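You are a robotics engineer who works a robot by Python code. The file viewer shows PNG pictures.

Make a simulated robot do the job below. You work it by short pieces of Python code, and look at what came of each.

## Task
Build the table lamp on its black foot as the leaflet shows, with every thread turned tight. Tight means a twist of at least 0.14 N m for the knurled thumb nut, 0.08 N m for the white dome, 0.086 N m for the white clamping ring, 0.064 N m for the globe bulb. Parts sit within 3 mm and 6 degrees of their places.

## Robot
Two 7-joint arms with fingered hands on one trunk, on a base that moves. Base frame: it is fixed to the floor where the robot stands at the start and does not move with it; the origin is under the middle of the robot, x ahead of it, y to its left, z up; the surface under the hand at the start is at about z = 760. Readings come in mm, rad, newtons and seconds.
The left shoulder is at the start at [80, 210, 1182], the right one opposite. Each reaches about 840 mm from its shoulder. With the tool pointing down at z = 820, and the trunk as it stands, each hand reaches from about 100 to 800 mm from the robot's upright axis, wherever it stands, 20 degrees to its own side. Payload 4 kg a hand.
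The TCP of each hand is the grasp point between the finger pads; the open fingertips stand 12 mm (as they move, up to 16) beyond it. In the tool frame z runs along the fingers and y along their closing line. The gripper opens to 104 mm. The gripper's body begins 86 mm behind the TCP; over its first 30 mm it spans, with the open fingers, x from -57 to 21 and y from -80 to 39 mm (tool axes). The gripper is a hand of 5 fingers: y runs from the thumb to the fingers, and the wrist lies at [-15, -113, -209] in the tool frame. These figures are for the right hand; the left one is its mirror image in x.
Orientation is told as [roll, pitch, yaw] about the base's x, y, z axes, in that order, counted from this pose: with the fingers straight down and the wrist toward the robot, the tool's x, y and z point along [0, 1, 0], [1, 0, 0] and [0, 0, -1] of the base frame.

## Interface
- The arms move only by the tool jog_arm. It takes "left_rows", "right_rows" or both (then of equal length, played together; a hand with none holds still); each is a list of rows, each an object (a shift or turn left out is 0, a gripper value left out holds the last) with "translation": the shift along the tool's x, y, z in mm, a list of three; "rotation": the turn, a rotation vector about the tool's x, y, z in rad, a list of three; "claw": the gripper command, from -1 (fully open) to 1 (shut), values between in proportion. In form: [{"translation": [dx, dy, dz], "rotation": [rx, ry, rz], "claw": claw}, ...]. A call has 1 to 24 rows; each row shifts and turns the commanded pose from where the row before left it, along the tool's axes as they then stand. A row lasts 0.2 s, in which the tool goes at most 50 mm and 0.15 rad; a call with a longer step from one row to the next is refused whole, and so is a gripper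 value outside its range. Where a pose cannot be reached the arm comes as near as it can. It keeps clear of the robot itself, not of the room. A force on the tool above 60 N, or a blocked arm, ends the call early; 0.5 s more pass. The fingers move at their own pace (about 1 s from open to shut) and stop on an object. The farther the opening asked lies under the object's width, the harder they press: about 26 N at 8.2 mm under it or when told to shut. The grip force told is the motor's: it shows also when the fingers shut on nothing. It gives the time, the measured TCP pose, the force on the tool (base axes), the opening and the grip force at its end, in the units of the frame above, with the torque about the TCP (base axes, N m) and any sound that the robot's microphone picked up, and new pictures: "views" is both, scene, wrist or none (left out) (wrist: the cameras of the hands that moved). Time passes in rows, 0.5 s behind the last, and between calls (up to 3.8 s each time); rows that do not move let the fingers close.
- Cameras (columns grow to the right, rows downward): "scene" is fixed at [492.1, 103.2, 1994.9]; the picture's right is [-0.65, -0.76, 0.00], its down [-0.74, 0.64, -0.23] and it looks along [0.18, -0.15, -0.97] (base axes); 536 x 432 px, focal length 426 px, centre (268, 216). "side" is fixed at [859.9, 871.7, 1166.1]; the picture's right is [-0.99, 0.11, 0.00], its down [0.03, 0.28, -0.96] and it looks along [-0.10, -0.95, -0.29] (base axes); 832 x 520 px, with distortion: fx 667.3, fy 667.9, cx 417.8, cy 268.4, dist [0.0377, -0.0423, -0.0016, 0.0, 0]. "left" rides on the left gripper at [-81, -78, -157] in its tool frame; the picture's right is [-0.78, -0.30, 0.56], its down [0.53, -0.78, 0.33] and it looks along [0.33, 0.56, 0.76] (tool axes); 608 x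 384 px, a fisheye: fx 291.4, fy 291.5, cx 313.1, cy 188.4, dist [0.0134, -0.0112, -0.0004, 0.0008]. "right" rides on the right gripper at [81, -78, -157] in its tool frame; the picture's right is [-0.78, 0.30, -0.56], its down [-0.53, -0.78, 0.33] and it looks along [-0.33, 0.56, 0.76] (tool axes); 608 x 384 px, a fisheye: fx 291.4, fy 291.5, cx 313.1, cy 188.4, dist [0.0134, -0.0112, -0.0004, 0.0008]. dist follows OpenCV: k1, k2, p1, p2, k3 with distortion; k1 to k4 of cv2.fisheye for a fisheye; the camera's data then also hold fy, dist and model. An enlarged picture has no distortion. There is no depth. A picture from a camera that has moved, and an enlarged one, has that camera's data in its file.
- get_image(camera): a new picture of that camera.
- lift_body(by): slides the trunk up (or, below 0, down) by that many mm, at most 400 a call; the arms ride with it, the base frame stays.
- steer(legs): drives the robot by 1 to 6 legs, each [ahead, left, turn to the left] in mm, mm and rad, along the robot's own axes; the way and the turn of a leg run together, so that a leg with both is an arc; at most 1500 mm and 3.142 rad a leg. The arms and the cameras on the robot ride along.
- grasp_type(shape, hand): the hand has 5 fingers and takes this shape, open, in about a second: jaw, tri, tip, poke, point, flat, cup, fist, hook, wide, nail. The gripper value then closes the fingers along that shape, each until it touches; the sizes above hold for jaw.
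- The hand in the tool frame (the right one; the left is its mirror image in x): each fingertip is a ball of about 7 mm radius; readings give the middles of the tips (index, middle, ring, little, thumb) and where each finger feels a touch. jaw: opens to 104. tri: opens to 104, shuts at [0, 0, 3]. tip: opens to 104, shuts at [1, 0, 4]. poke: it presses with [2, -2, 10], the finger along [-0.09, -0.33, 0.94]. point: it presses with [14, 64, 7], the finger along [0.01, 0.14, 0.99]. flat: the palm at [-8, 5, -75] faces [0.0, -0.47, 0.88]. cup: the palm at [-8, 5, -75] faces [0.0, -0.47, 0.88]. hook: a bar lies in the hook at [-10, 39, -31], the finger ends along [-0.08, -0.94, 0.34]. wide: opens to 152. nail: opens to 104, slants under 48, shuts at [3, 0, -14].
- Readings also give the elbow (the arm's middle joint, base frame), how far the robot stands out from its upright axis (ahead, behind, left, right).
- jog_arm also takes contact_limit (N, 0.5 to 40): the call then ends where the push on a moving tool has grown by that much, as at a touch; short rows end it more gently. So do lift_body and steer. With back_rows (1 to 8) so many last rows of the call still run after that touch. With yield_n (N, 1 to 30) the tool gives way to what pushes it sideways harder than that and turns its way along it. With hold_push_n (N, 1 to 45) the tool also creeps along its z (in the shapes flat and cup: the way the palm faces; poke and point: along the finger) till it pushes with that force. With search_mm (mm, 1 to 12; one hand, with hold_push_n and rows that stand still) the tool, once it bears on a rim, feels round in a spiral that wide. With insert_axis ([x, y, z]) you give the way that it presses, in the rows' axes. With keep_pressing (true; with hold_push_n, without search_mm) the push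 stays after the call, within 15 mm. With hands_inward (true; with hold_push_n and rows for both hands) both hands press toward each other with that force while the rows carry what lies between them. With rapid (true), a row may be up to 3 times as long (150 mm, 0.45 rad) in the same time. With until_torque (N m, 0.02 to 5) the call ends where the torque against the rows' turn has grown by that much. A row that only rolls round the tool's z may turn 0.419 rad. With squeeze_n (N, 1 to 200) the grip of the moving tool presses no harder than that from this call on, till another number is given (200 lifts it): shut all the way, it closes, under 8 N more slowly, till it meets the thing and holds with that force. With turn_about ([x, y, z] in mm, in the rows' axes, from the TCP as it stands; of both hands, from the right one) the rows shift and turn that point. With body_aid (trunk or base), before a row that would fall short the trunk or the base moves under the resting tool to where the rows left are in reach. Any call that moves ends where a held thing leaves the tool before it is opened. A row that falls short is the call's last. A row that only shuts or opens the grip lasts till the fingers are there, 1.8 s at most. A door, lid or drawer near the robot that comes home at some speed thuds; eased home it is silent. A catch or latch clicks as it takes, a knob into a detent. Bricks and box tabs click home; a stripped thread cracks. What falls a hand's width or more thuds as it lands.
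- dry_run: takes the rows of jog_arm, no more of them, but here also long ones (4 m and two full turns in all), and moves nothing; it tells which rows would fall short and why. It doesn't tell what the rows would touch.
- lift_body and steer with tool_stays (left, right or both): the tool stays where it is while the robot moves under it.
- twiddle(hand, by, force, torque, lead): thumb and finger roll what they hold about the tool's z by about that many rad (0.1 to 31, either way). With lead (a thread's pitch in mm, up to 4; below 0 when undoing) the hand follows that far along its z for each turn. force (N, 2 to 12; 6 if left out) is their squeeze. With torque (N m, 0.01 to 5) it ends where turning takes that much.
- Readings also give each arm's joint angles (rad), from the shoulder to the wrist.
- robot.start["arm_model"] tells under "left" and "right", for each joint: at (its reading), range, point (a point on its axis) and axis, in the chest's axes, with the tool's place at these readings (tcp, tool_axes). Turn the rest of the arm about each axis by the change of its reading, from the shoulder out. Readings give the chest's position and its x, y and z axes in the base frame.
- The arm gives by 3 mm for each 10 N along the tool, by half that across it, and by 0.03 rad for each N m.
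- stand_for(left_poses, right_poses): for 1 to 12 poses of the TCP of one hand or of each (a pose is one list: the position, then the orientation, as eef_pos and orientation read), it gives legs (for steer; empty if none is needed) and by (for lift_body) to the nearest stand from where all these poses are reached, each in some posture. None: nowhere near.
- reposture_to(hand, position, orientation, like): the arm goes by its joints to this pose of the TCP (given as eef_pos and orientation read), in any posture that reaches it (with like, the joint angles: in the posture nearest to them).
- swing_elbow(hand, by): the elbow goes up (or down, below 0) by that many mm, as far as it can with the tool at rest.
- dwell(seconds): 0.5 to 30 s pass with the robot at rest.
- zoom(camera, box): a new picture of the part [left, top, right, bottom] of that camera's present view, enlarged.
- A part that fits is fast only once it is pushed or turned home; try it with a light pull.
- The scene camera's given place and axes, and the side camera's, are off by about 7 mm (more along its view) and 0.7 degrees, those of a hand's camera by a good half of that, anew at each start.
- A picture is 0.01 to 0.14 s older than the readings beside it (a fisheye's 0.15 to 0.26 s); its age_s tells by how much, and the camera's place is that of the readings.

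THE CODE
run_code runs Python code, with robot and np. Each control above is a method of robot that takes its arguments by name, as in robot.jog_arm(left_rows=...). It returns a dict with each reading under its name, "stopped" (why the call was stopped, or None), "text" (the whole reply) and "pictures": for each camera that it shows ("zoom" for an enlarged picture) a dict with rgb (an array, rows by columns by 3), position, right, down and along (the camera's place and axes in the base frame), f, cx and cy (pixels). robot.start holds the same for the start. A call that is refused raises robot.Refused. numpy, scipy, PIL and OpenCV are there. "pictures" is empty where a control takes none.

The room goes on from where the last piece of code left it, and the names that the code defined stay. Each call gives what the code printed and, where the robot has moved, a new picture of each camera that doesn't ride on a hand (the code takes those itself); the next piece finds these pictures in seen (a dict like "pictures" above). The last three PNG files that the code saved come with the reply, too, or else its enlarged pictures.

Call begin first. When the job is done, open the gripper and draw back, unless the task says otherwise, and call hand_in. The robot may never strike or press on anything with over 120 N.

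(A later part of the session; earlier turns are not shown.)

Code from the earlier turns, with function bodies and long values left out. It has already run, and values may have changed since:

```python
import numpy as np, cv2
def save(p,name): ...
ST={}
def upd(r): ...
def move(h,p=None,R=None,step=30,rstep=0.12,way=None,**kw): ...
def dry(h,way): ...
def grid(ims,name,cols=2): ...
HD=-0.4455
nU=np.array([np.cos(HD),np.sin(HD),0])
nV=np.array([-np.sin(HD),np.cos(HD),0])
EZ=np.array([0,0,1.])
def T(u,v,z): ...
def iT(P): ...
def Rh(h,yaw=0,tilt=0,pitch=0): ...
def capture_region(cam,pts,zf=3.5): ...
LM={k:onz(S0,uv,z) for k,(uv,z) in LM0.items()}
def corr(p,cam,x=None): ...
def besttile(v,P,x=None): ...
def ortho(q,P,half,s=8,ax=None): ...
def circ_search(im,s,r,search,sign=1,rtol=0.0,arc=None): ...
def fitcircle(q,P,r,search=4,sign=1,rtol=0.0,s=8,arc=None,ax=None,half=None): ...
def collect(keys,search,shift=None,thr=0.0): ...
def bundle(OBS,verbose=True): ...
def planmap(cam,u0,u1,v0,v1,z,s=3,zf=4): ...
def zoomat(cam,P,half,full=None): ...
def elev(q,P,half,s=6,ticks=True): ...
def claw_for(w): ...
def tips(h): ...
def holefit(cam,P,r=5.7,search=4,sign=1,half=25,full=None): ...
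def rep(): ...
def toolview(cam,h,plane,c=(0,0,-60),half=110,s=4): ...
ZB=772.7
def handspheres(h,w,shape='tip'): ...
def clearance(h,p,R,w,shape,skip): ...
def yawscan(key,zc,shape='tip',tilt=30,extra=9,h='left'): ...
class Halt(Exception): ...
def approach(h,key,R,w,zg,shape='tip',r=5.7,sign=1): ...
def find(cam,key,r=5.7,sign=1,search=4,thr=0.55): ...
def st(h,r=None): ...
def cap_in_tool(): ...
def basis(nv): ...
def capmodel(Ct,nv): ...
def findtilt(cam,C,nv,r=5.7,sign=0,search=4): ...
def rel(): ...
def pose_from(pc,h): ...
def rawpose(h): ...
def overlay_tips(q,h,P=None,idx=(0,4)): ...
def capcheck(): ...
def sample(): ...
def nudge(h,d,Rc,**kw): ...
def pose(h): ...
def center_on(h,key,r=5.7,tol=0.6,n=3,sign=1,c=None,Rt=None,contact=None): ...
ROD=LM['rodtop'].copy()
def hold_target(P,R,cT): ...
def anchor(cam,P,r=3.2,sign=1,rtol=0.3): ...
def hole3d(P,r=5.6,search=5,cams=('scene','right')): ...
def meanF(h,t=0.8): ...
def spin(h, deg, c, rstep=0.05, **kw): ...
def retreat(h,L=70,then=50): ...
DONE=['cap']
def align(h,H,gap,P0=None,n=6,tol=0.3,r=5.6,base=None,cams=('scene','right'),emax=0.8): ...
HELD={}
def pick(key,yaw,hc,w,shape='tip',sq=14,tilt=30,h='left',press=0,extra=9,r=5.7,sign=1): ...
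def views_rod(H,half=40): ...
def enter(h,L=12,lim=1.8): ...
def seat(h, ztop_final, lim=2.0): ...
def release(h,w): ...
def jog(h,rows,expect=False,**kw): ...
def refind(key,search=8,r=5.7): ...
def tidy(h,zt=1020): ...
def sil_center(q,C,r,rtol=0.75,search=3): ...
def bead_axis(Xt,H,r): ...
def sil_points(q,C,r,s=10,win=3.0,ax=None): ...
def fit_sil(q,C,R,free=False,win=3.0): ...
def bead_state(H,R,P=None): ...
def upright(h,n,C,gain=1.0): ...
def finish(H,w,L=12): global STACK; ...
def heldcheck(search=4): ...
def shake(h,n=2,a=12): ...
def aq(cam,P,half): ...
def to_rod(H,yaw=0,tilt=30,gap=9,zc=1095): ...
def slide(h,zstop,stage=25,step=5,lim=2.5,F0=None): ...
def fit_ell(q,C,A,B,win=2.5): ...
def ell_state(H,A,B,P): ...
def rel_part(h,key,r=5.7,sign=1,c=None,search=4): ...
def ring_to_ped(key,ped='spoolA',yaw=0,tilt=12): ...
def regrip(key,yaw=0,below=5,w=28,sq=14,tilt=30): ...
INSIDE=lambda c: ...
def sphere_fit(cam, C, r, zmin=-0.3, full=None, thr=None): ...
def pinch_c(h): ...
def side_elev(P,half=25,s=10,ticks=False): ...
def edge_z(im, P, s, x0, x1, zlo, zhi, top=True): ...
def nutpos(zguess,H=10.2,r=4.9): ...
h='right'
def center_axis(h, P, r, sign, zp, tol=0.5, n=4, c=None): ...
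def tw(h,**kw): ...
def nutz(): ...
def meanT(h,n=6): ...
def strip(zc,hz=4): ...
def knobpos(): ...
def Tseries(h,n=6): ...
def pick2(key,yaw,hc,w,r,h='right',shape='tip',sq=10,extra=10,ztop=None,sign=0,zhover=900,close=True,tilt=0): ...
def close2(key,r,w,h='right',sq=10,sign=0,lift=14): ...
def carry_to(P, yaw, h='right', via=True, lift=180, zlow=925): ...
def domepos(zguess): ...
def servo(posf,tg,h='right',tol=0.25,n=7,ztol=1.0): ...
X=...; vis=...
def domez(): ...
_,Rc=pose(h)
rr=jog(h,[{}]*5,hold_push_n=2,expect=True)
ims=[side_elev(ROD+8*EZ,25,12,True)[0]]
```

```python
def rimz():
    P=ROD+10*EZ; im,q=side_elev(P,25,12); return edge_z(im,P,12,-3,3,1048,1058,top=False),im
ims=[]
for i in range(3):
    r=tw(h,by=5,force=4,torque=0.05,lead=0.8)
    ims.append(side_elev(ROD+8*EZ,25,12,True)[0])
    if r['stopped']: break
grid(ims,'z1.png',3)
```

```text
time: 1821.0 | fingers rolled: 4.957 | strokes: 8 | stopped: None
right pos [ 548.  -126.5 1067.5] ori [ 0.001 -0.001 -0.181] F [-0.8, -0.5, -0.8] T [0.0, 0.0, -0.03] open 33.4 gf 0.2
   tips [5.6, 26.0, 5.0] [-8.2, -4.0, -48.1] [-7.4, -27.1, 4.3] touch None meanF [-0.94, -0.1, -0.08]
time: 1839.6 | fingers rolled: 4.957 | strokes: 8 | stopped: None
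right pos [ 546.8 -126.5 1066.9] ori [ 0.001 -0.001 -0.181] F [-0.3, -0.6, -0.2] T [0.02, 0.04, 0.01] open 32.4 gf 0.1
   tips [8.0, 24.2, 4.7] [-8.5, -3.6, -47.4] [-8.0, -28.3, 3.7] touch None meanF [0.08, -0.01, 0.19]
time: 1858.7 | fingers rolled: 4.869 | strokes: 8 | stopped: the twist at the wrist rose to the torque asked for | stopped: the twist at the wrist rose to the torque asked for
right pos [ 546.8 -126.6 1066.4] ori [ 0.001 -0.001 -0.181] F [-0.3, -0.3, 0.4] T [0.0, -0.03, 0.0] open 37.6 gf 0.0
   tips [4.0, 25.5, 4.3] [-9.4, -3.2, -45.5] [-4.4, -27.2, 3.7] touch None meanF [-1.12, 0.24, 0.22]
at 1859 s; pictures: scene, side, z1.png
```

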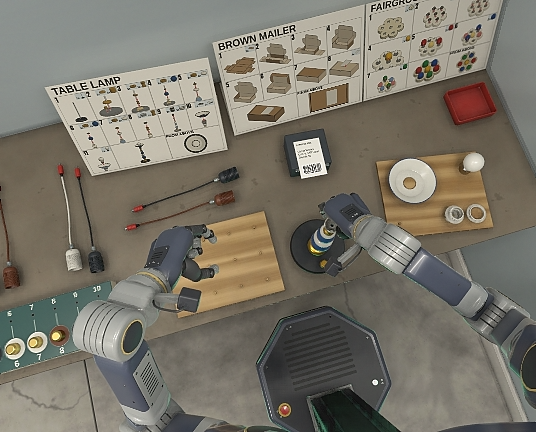

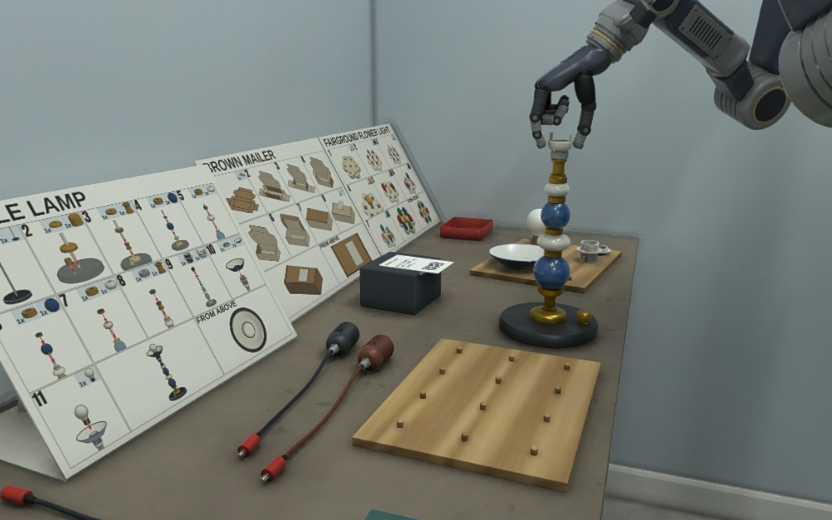

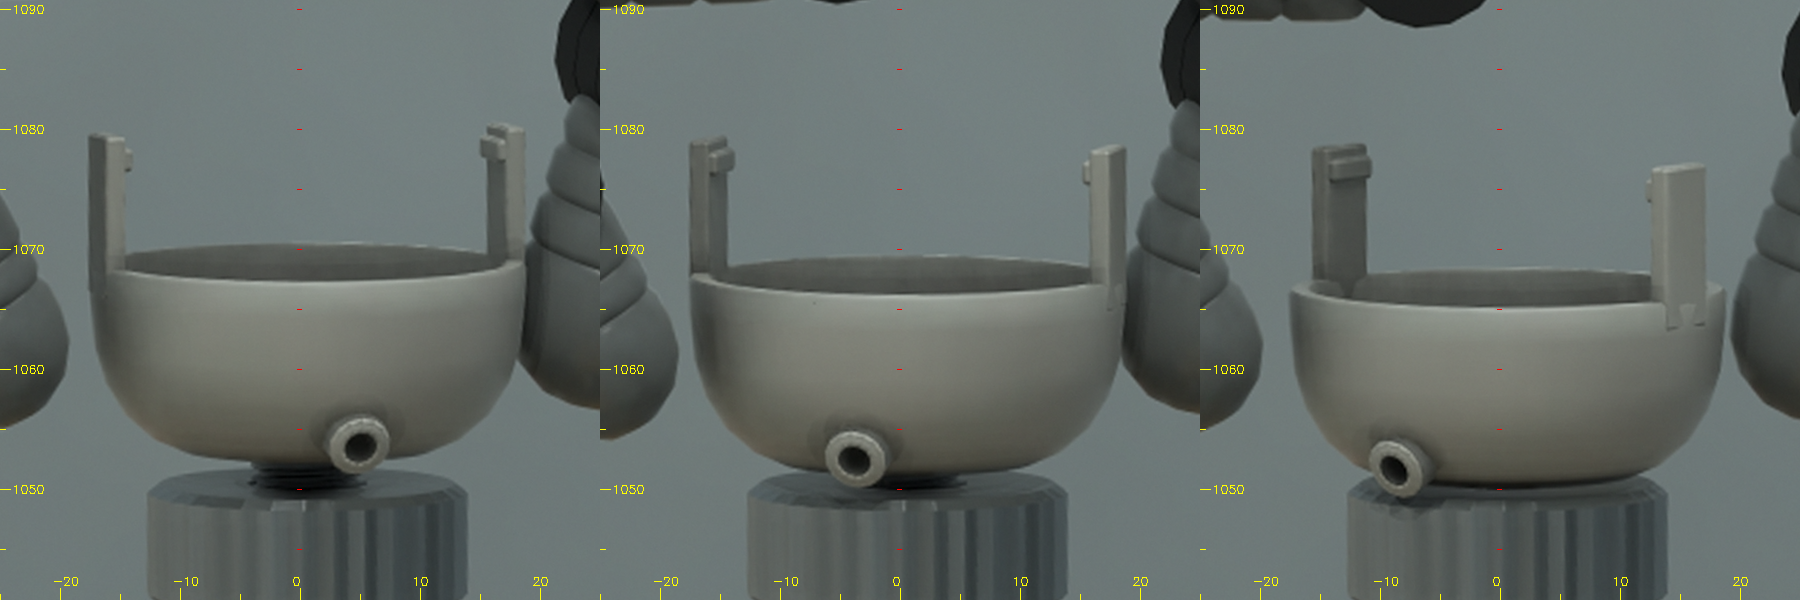

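```python
def tighten(h,target,sq,zc,step=0.03,nmax=16,half=22,Fmax=7,n=6):
    jog(h,[{'claw':1}],squeeze_n=4); rr=jog(h,[{'claw':1}]+[{}]*5,squeeze_n=sq); st(h,rr)
    def strip2():
        P=np.r_[ROD[:2],zc]; im,q=side_elev(P,half,14); m=im.shape[0]; return im[m//2-20:m//2+20]
    strips=[strip2()]; s=Tseries(h,4); print('start',s,s.mean().round(3)); ang=0; best=0
    for i in range(nmax):
        rr=jog(h,[{'rotation':[0,0,step/2]}]*2,until_torque=target,expect=True); ang+=step
        s=Tseries(h,n); strips.append(strip2()); F=np.array(ST[h+'_ft_force'])
        print('%.2f'%ang,s,'mean %.3f'%s.mean(),'F',iT(F).round(1),'gf',ST[h+'_gripper_force']); best=max(best,s.mean())
        if s.mean()>=target or rr['stopped'] or np.linalg.norm(F)>Fmax: break
    s=Tseries(h,5); print('   hold',s,s.mean().round(3)); strips.append(strip2())
    return strips,best
_,Rc=pose(h); nudge(h,-0.7*nU,Rc)
strips,best=tighten(h,0.11,16,1073)
rr=jog(h,[{'claw':claw_for(48)}]); st(h,rr)
grid([np.vstack(strips),side_elev(ROD+8*EZ,25,12,True)[0]],'z1.png',2); print(knobpos())
```

```text
right pos [ 546.6 -128.  1064.9] ori [ 0.001 -0.001 -0.183] F [-0.5, -2.0, 0.7] T [-0.02, -0.03, -0.06] open 29.9 gf 15.5
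   tips [1.5, 22.1, 3.2] [-8.9, -3.0, -57.4] [1.3, -23.0, 3.0] touch [[2.9, 18.0, 4.6], None, None, None, [1.1, -18.4, 2.2]] meanF [-0.55, -0.23, -0.1]
start [-0.01 -0.12 -0.09 -0.05] -0.068
0.03 [-0.08 -0.04 -0.03  0.02 -0.03 -0.01] mean -0.028 F [ 0.3 -0.1 -0.1] gf 16.2
0.06 [0.05 0.03 0.04 0.08 0.08 0.1 ] mean 0.063 F [ 0.4 -0.8  0.3] gf 15.5
0.09 [0.13 0.13 0.08 0.14 0.1  0.13] mean 0.118 F [-0.1 -1.8  0.2] gf 16.0
   hold [0.1  0.08 0.12 0.13 0.07] 0.1
right pos [ 546.8 -128.  1066.5] ori [ 0.     0.002 -0.27 ] F [0.4, -0.7, -0.8] T [0.03, -0.01, 0.01] open 46.5 gf 0.1
   tips [0.1, 30.8, 3.8] [-9.1, -2.9, -47.5] [-0.4, -32.6, 3.1] touch None meanF [-0.16, -0.45, -0.53]
(array([494.18, 122.52, 802.  ]), np.float64(8.95), 0.28)
at 1879 s; pictures: scene, side, z1.png
```

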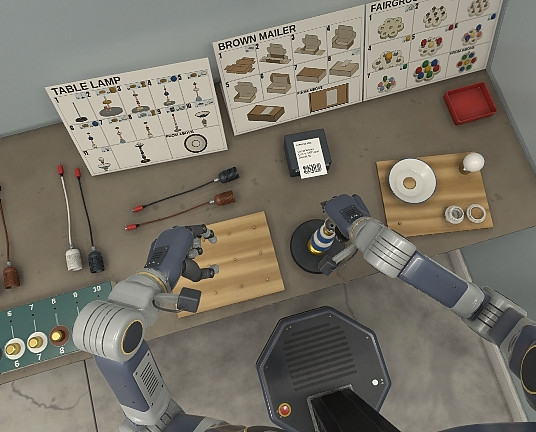

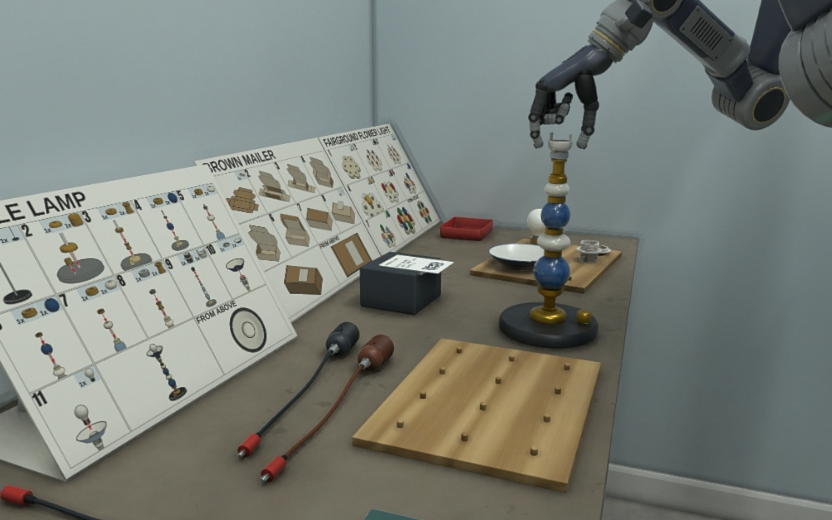

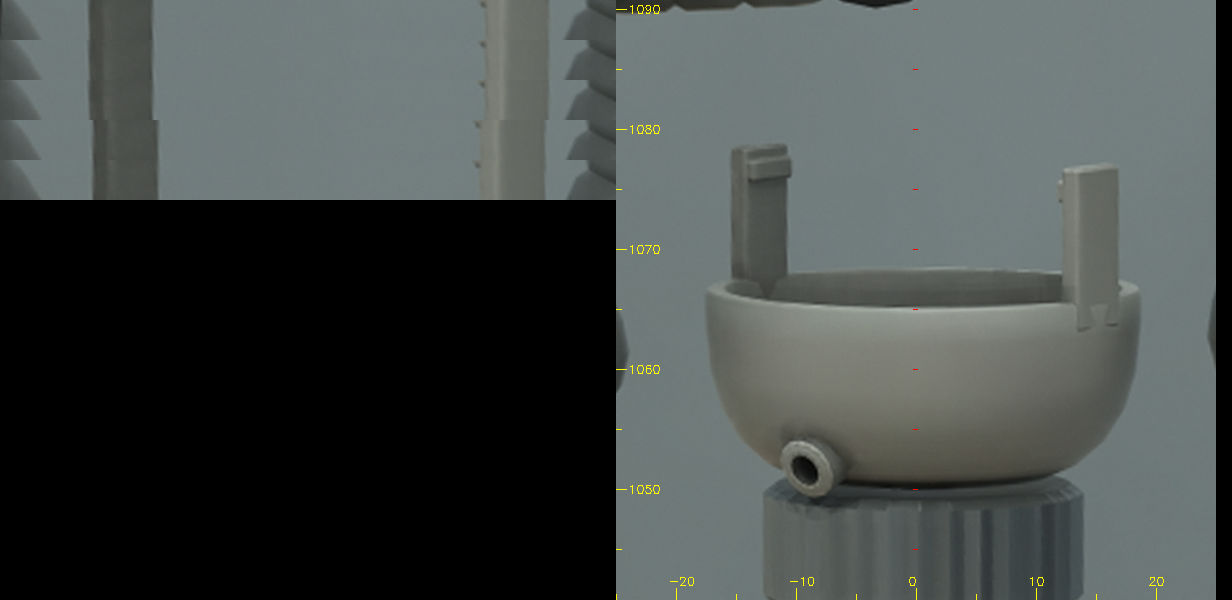

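```python
DONE.append('dome')
p,Rc=pose(h); move(h,p+40*EZ,step=6,contact_limit=3)
move(h,way=[(T(548,90,1140),Rh(h,5,0)),(T(540,-120,1130),Rh(h,-20,0)),(T(530,-300,1080),Rh(h,-50,0))],step=35)
print(knobpos())
qs=zoomat('scene',ROD+15*EZ,30)
Pt=np.r_[ROD[:2],1078.6]
im=ortho(qs,Pt,22,14,(-nV,-nU)); n=im.shape[0]; c0=(n-1)/2
for a in range(0,360,10):
    d=np.array([-np.sin(np.radians(a)),-np.cos(np.radians(a))]); cv2.line(im,tuple((c0+d*19.5*14).astype(int)),tuple((c0+d*(21 if a%30 else 22)*14).astype(int)),(255,0,0),1)
cv2.circle(im,(int(c0),int(c0)),3,(255,0,0),-1); cv2.circle(im,(int(c0),int(c0)),18*14,(255,255,0),1)
X,rr_,sc,vis=fitcircle(qs,np.r_[ROD[:2],1067.3],16.5,3,0,rtol=0.1,s=10); print('rim',iT(X-ROD).round(2),rr_,sc)
X,rr_,sc,vis=fitcircle(qs,ROD,3.2,3,1,rtol=0.2,s=16); print('rod',iT(X-ROD).round(2),rr_,sc)
r=upd(robot.lift_body(by=-180)); print(r['stopped'])
refind('socket',r=16.6)
Ps=np.r_[LM['socket'][:2],794]
grid([im,elev(zoomat('side',Ps,35),Ps,30,10)],'z1.png',2); save(zoomat('right',Ps,45),'z2.png')
print(iT(LM['socket'])); yawscan('socket',ZB+32,'tip',0,extra=-6,h='right')
```

```text
(array([491.1 , 121.28, 802.  ]), np.float64(9.35), 1.03)
rim [-0.26 -0.42  9.47] 16.550000000000004 1.0178129171313843
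rod [-0.34 -0.3   0.  ] 3.1999999999999993 1.2886878846034397
None
socket shift [-0.14 -0.1   0.  ] sc 0.96
[ 527.11529707 -285.57884613  814.67786549]
socket -80:11 -70:14 -60:18 -50:23 -40:28 -30:33 -20:39 -10:44 0:40 10:34 20:29 30:24 40:19 50:15 60:11 70:9 80:8
at 1887 s; pictures: scene, side, z1.png, z2.png
```

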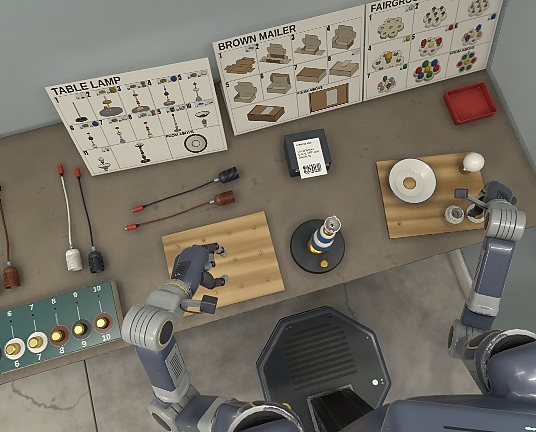

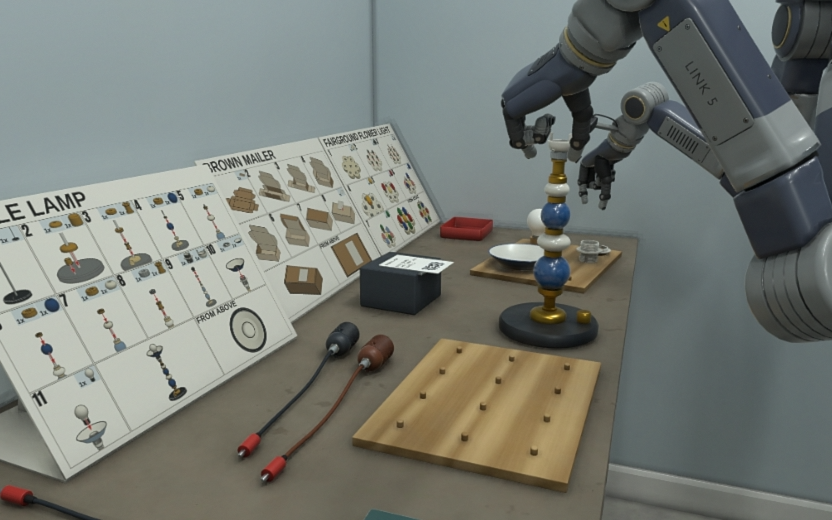

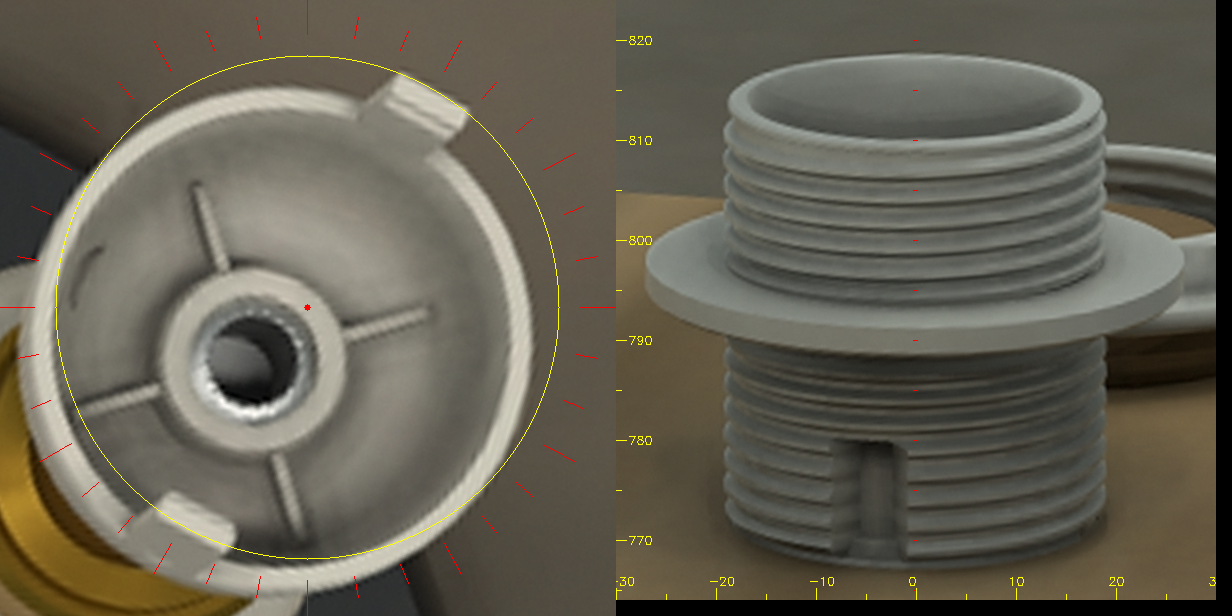

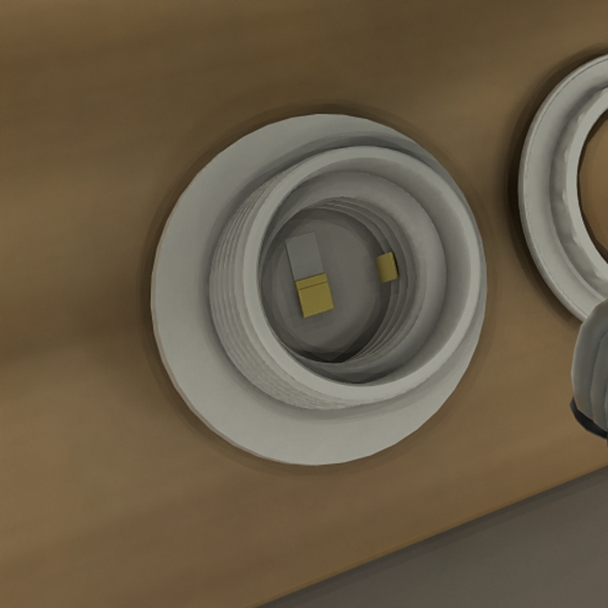

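```python
v=anchor('scene',ROD)
pick2('socket',-55,34,38,16.6,ztop=822)
grid([zoomat('right',LM['socket']-10*EZ,45)['rgb'],elev(zoomat('side',Ps,50),Ps,40,7.5)],'z1.png',2)
```

```text
scene anchor [0.34 0.3  0.  ] r 3.20 sc 1.29
  err uv [0.6  1.39] top above pinch -17.0
  err uv [-0.16 -1.23] top above pinch -17.9
  err uv [-0.22 -1.26] top above pinch -17.5
  axis err uv [0.47 1.8 ] pinch z 806.8
  axis err uv [ 0.4  -0.31] pinch z 807.5
at 1894 s; pictures: scene, side, z1.png
```

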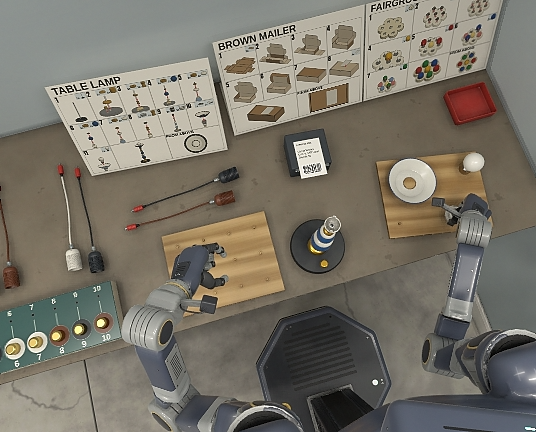

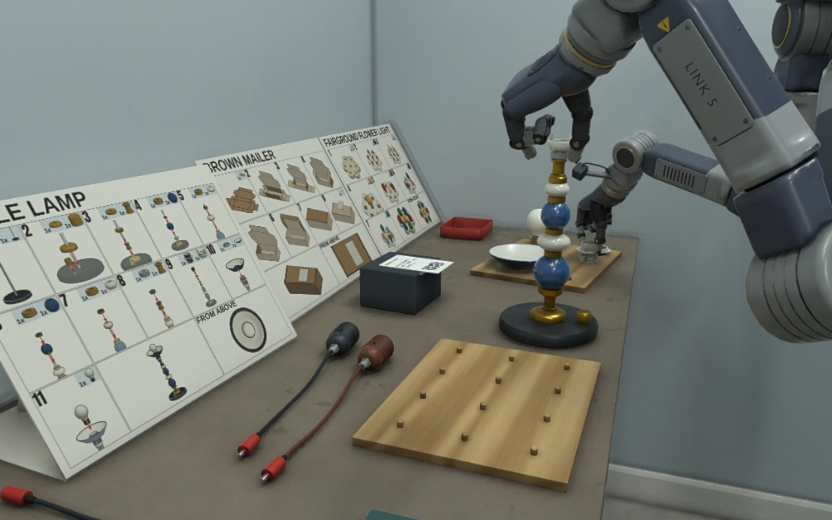

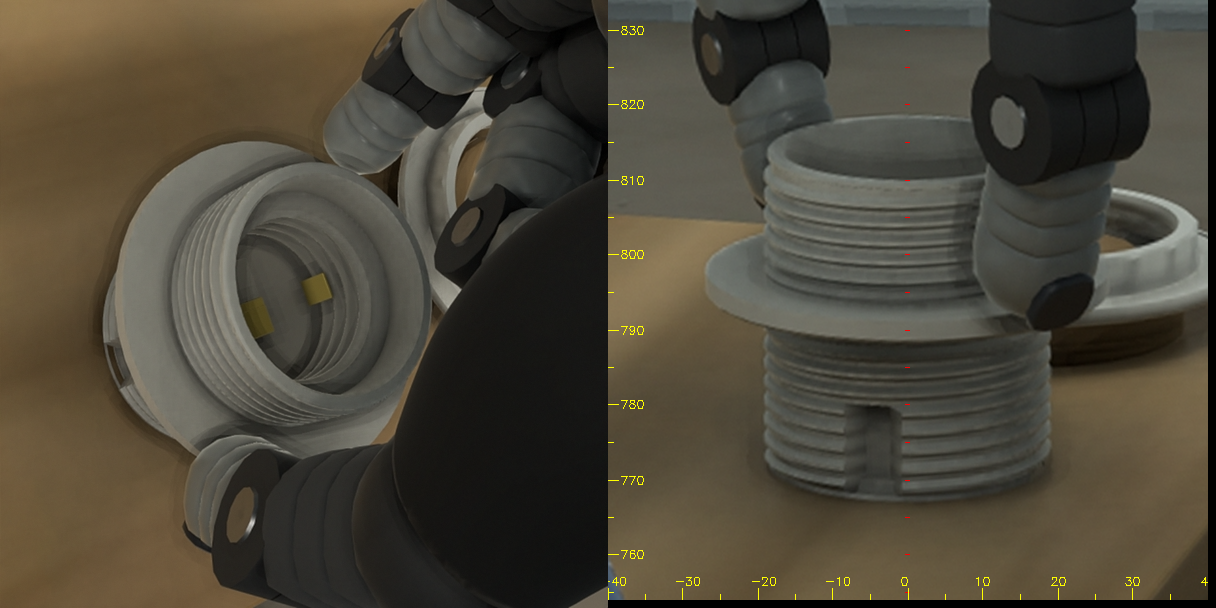

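```python
_,Rc=pose(h); nudge(h,-0.9*EZ,Rc,contact_limit=2)
close2('socket',16.6,38,sq=14)
p,Rc=pose(h); C=p+Rc@HELD['c']; P=C-20*EZ; print(iT(C))
grid([zoomat('right',C-10*EZ,45)['rgb'],elev(zoomat('side',P,35),P,30,10)],'z1.png',2); print(np.degrees(ST['right_orientation'][2]-HD))
```

```text
right pos [ 352.4 -483.4  811.1] ori [ 2.000e-03  1.000e-03 -1.403e+00] F [-0.2, -0.6, 0.9] T [-0.03, 0.01, 0.01] open 31.9 gf 14.0
   tips [0.0, 21.4, 4.1] [-7.5, -3.0, -58.3] [-0.1, -24.8, 2.7] touch [[1.2, 18.3, 5.1], None, None, None, [0.2, -20.1, 2.6]] meanF [-0.27, 0.06, 0.41]
  feature in tool [-0.29 -1.64 -5.17] above pinch 8.5
   held top in tool [-0.19 -1.53 -5.17] sc 0.90 open 31.8
  weight [-0.13 -0.18 -0.39]
[ 525.66083205 -282.68323448  828.54483741]
-54.860708883776326
at 1900 s; pictures: scene, side, z1.png
```

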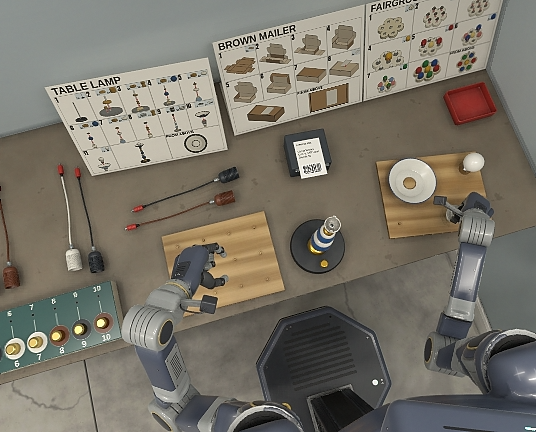

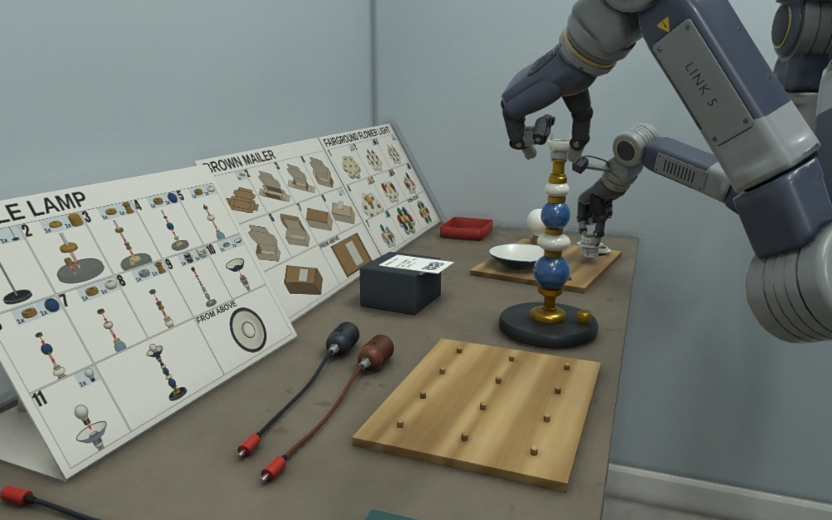

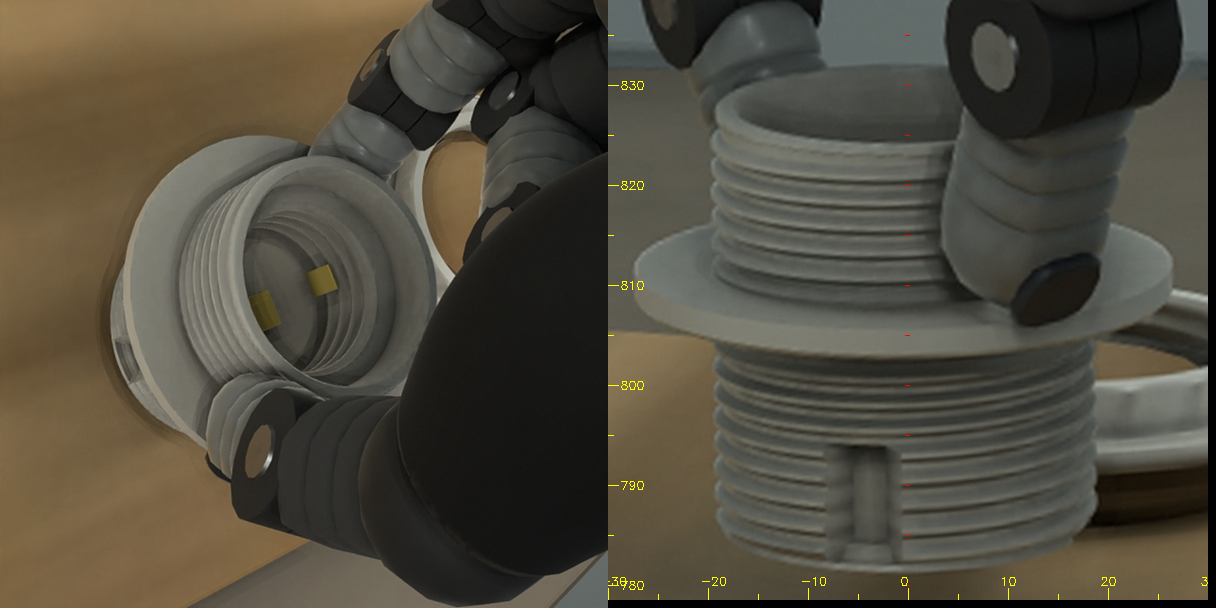

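```python
carry_to(np.r_[ROD[:2],1129],14.7,zlow=960)
P=np.r_[ROD[:2],1095]
grid([side_elev(P,40,8,True)[0],zoomat('scene',P+25*EZ,40)['rgb'],zoomat('right',P-10*EZ,45)['rgb']],'z1.png',3)
```

```text
held top in tool [ 0.24 -1.11 -5.16] sc 0.93 open 31.5
   held top in tool [ 0.87 -1.35 -5.16] sc 0.95 open 31.0
[ 0.87 -1.35 -5.16] [0.459, 0.534, -1.155, 2.039, 0.176, -1.665, 0.597] [ 326. -128. 1150.]
at 1914 s; pictures: scene, side, z1.png
```

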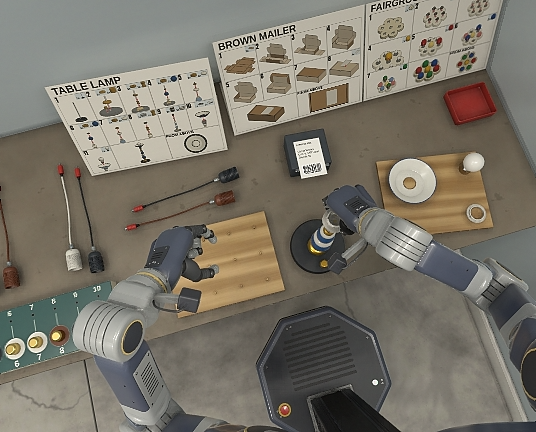

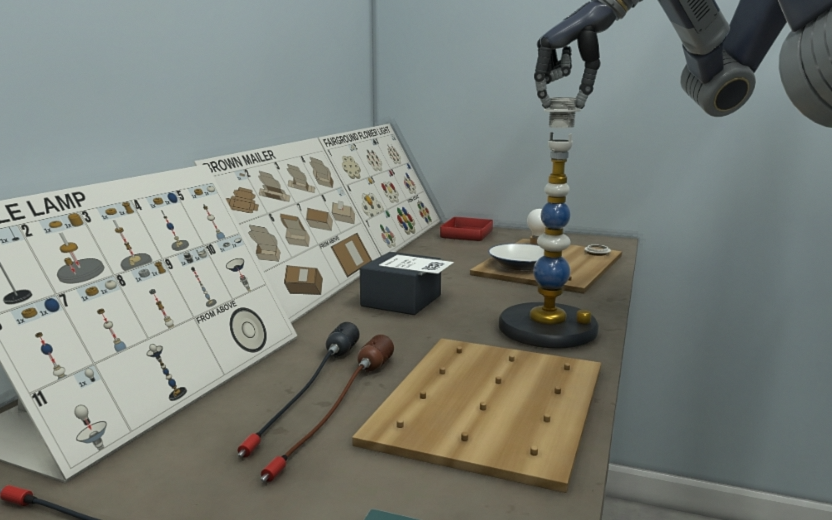

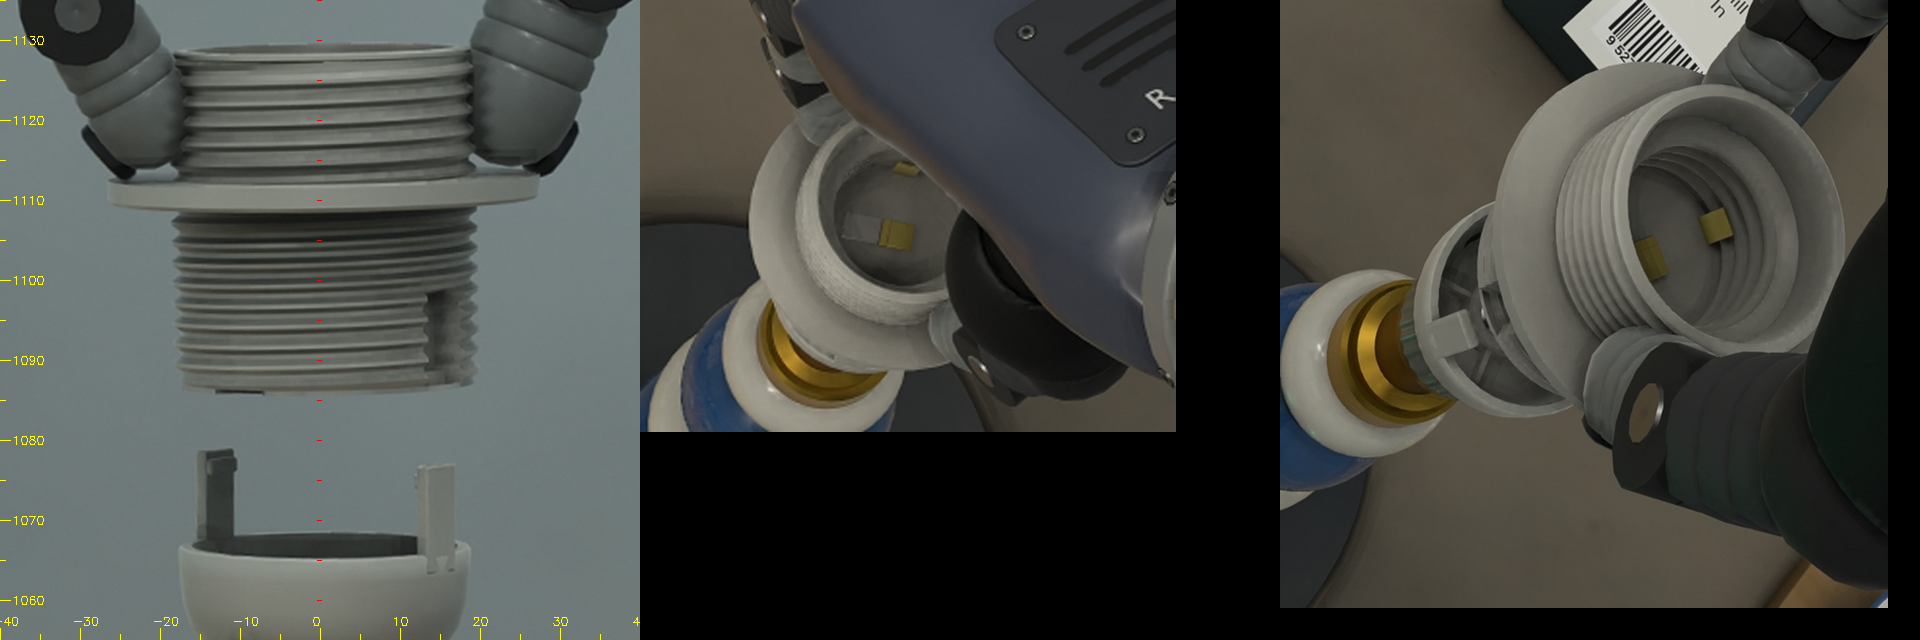

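```python
def sockpos(zguess):
    P=np.r_[ROD[:2],zguess-5]; im,q=side_elev(P)
    zt=edge_z(im,P,10,-4,4,zguess-3,zguess+6)-0.75+0.6
    qs=aq('scene',np.r_[ROD[:2],zt],32); X,rr,sc,vis=fitcircle(qs,np.r_[ROD[:2],zt],16.6,3,0,rtol=0.0,s=10)
    return X,rr,sc,vis
X,rr_,sc,vis=sockpos(1129); print(iT(X-ROD).round(2),sc)
jog(h,[{'rotation':[0,0,0.0175]}])
X,vis=servo(sockpos,np.r_[ROD[:2],1078.6+42+1.8],tol=0.35,n=8)
P=np.r_[ROD[:2],1080]
grid([side_elev(P,25,12,True)[0],cv2.resize(vis,(600,600)),zoomat('right',P+T(-15,8,0),22)['rgb']],'z1.png',3)
```

```text
[ 0.5   1.3  71.51] 0.6052197264044685
  off [0.58 0.94 6.34] r 16.60 sc 0.59
  off [ 0.38  0.3  -0.34] r 16.60 sc 0.59
  off [ 0.58  0.3  -0.33] r 16.60 sc 0.60
  off [-0.82 -0.1   0.93] r 16.60 sc 0.60
  off [-0.02 -0.26 -1.12] r 16.60 sc 0.59
  off [ 0.22 -0.34 -0.78] r 16.60 sc 0.60
  off [ 0.14 -0.02  2.46] r 16.60 sc 0.60
  off [-0.1   0.26 -0.12] r 16.60 sc 0.59
at 1918 s; pictures: scene, side, z1.png
```

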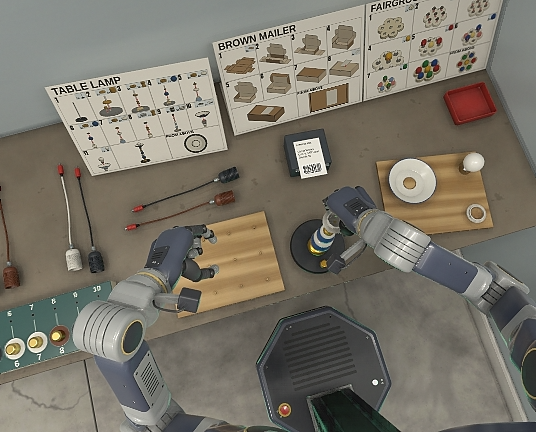

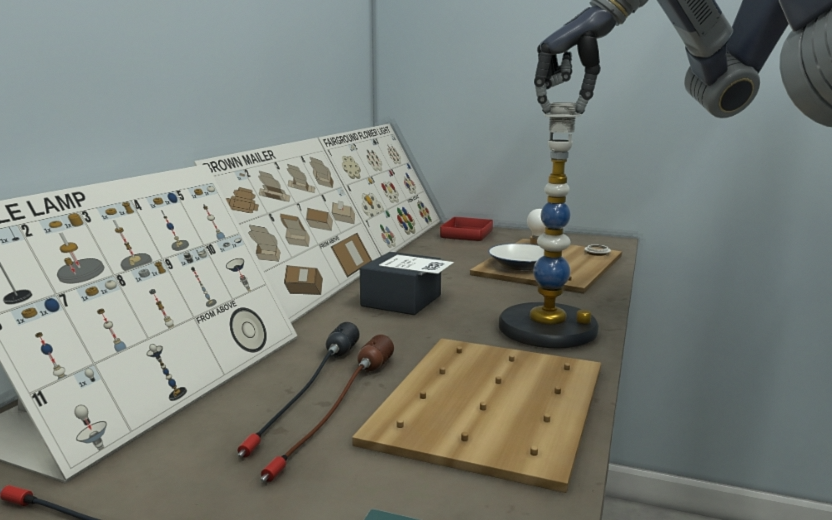

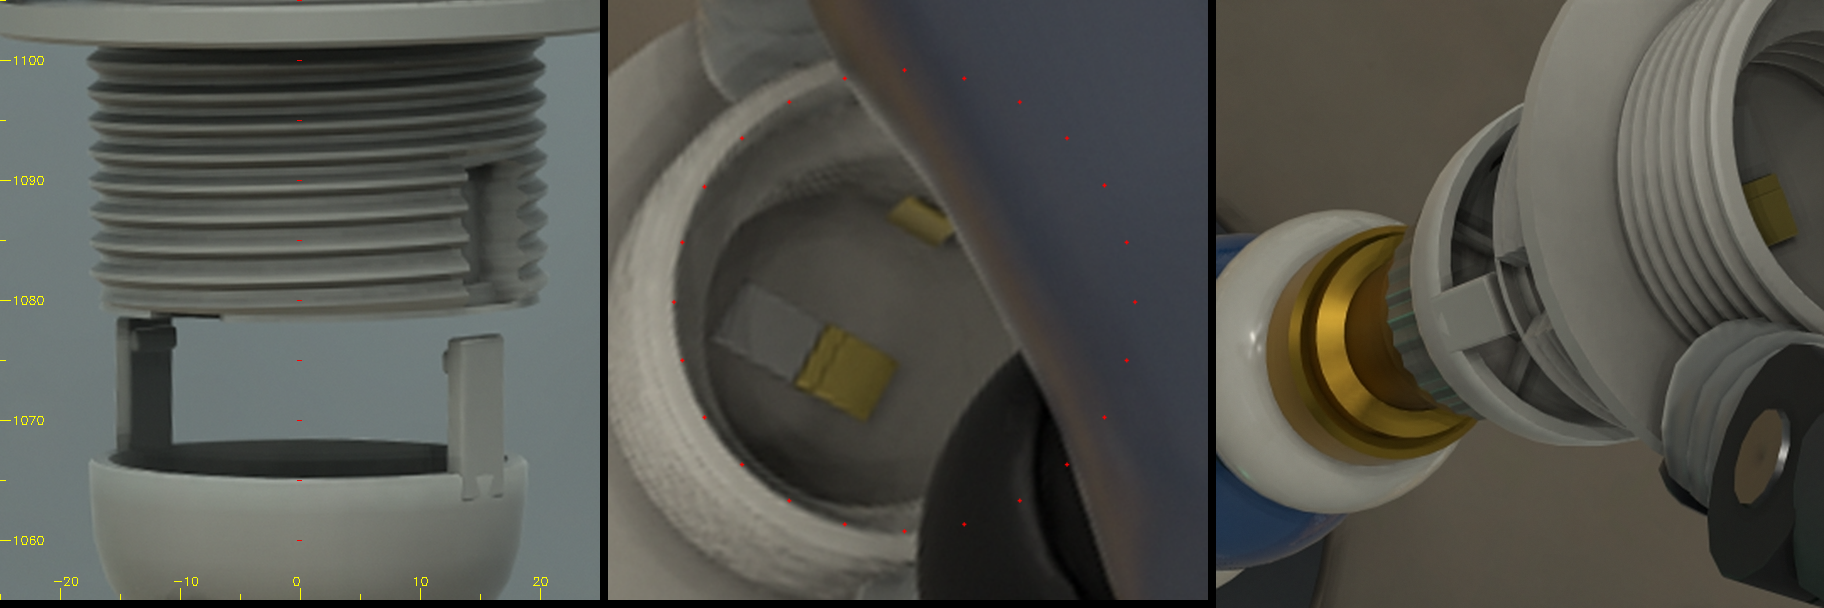

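```python
def sockviews():
    P=np.r_[ROD[:2],1080]; a=np.radians(151.5); Pt=P+T(17.5*np.cos(a),17.5*np.sin(a),-2)
    q=zoomat('right',Pt,16); e1=T(np.sin(a),-np.cos(a),0)*-1
    im=ortho(q,Pt,15,20,(e1,-EZ))
    return [side_elev(P,25,12,True)[0],im]
_,Rc=pose(h); nudge(h,0.7*nU-0.9*nV,Rc,contact_limit=2)
X,rr_,sc,vis=sockpos(1122.4); print(iT(X-ROD).round(2),sc)
grid(sockviews(),'z1.png',2)
```

```text
[7.80e-01 2.00e-02 6.38e+01] 0.59174868951503
at 1919 s; pictures: scene, side, z1.png
```

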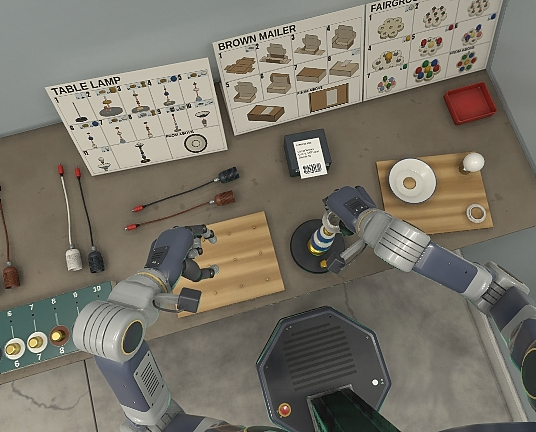

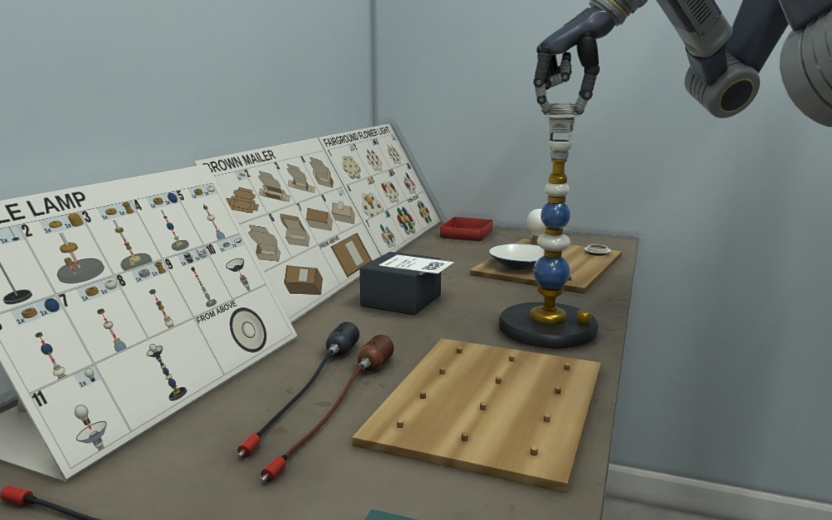

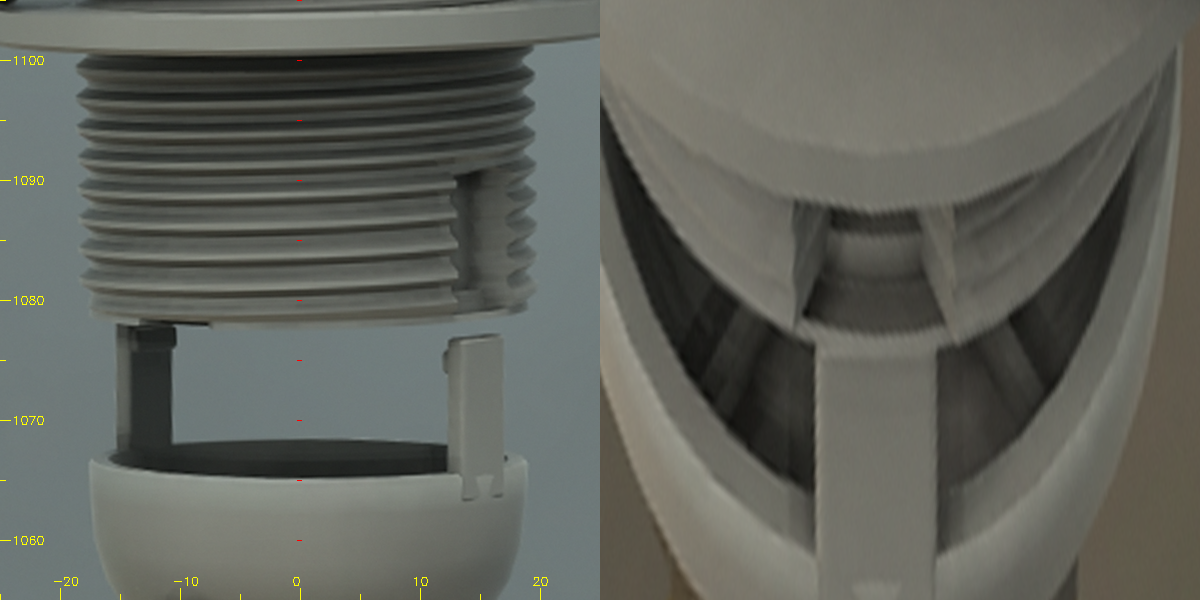

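```python
rr=jog(h,[{'translation':[0,0,0.6]}]*24,contact_limit=2.5,expect=True); st(h,rr); print(iT(meanF(h)).round(2), meanT(h,4)[0].round(3))
grid(sockviews(),'z1.png',2)
```

```text
STOPPED: stopped in row 6 (right hand): the force on the tool changed by as muc
right pos [ 548.5 -127.4 1116. ] ori [-0.002  0.001 -0.2  ] F [0.9, 0.3, -1.0] T [0.01, 0.01, -0.01] open 31.0 gf 13.9
   tips [1.4, 22.2, 4.0] [-8.1, -1.9, -59.1] [1.3, -25.3, 2.4] touch [[1.3, 18.3, 4.0], None, None, None, [0.7, -20.0, 3.0]] meanF None
[-0.09  0.02 -0.28] [0.    0.012 0.008]
at 1923 s; pictures: scene, side, z1.png
```

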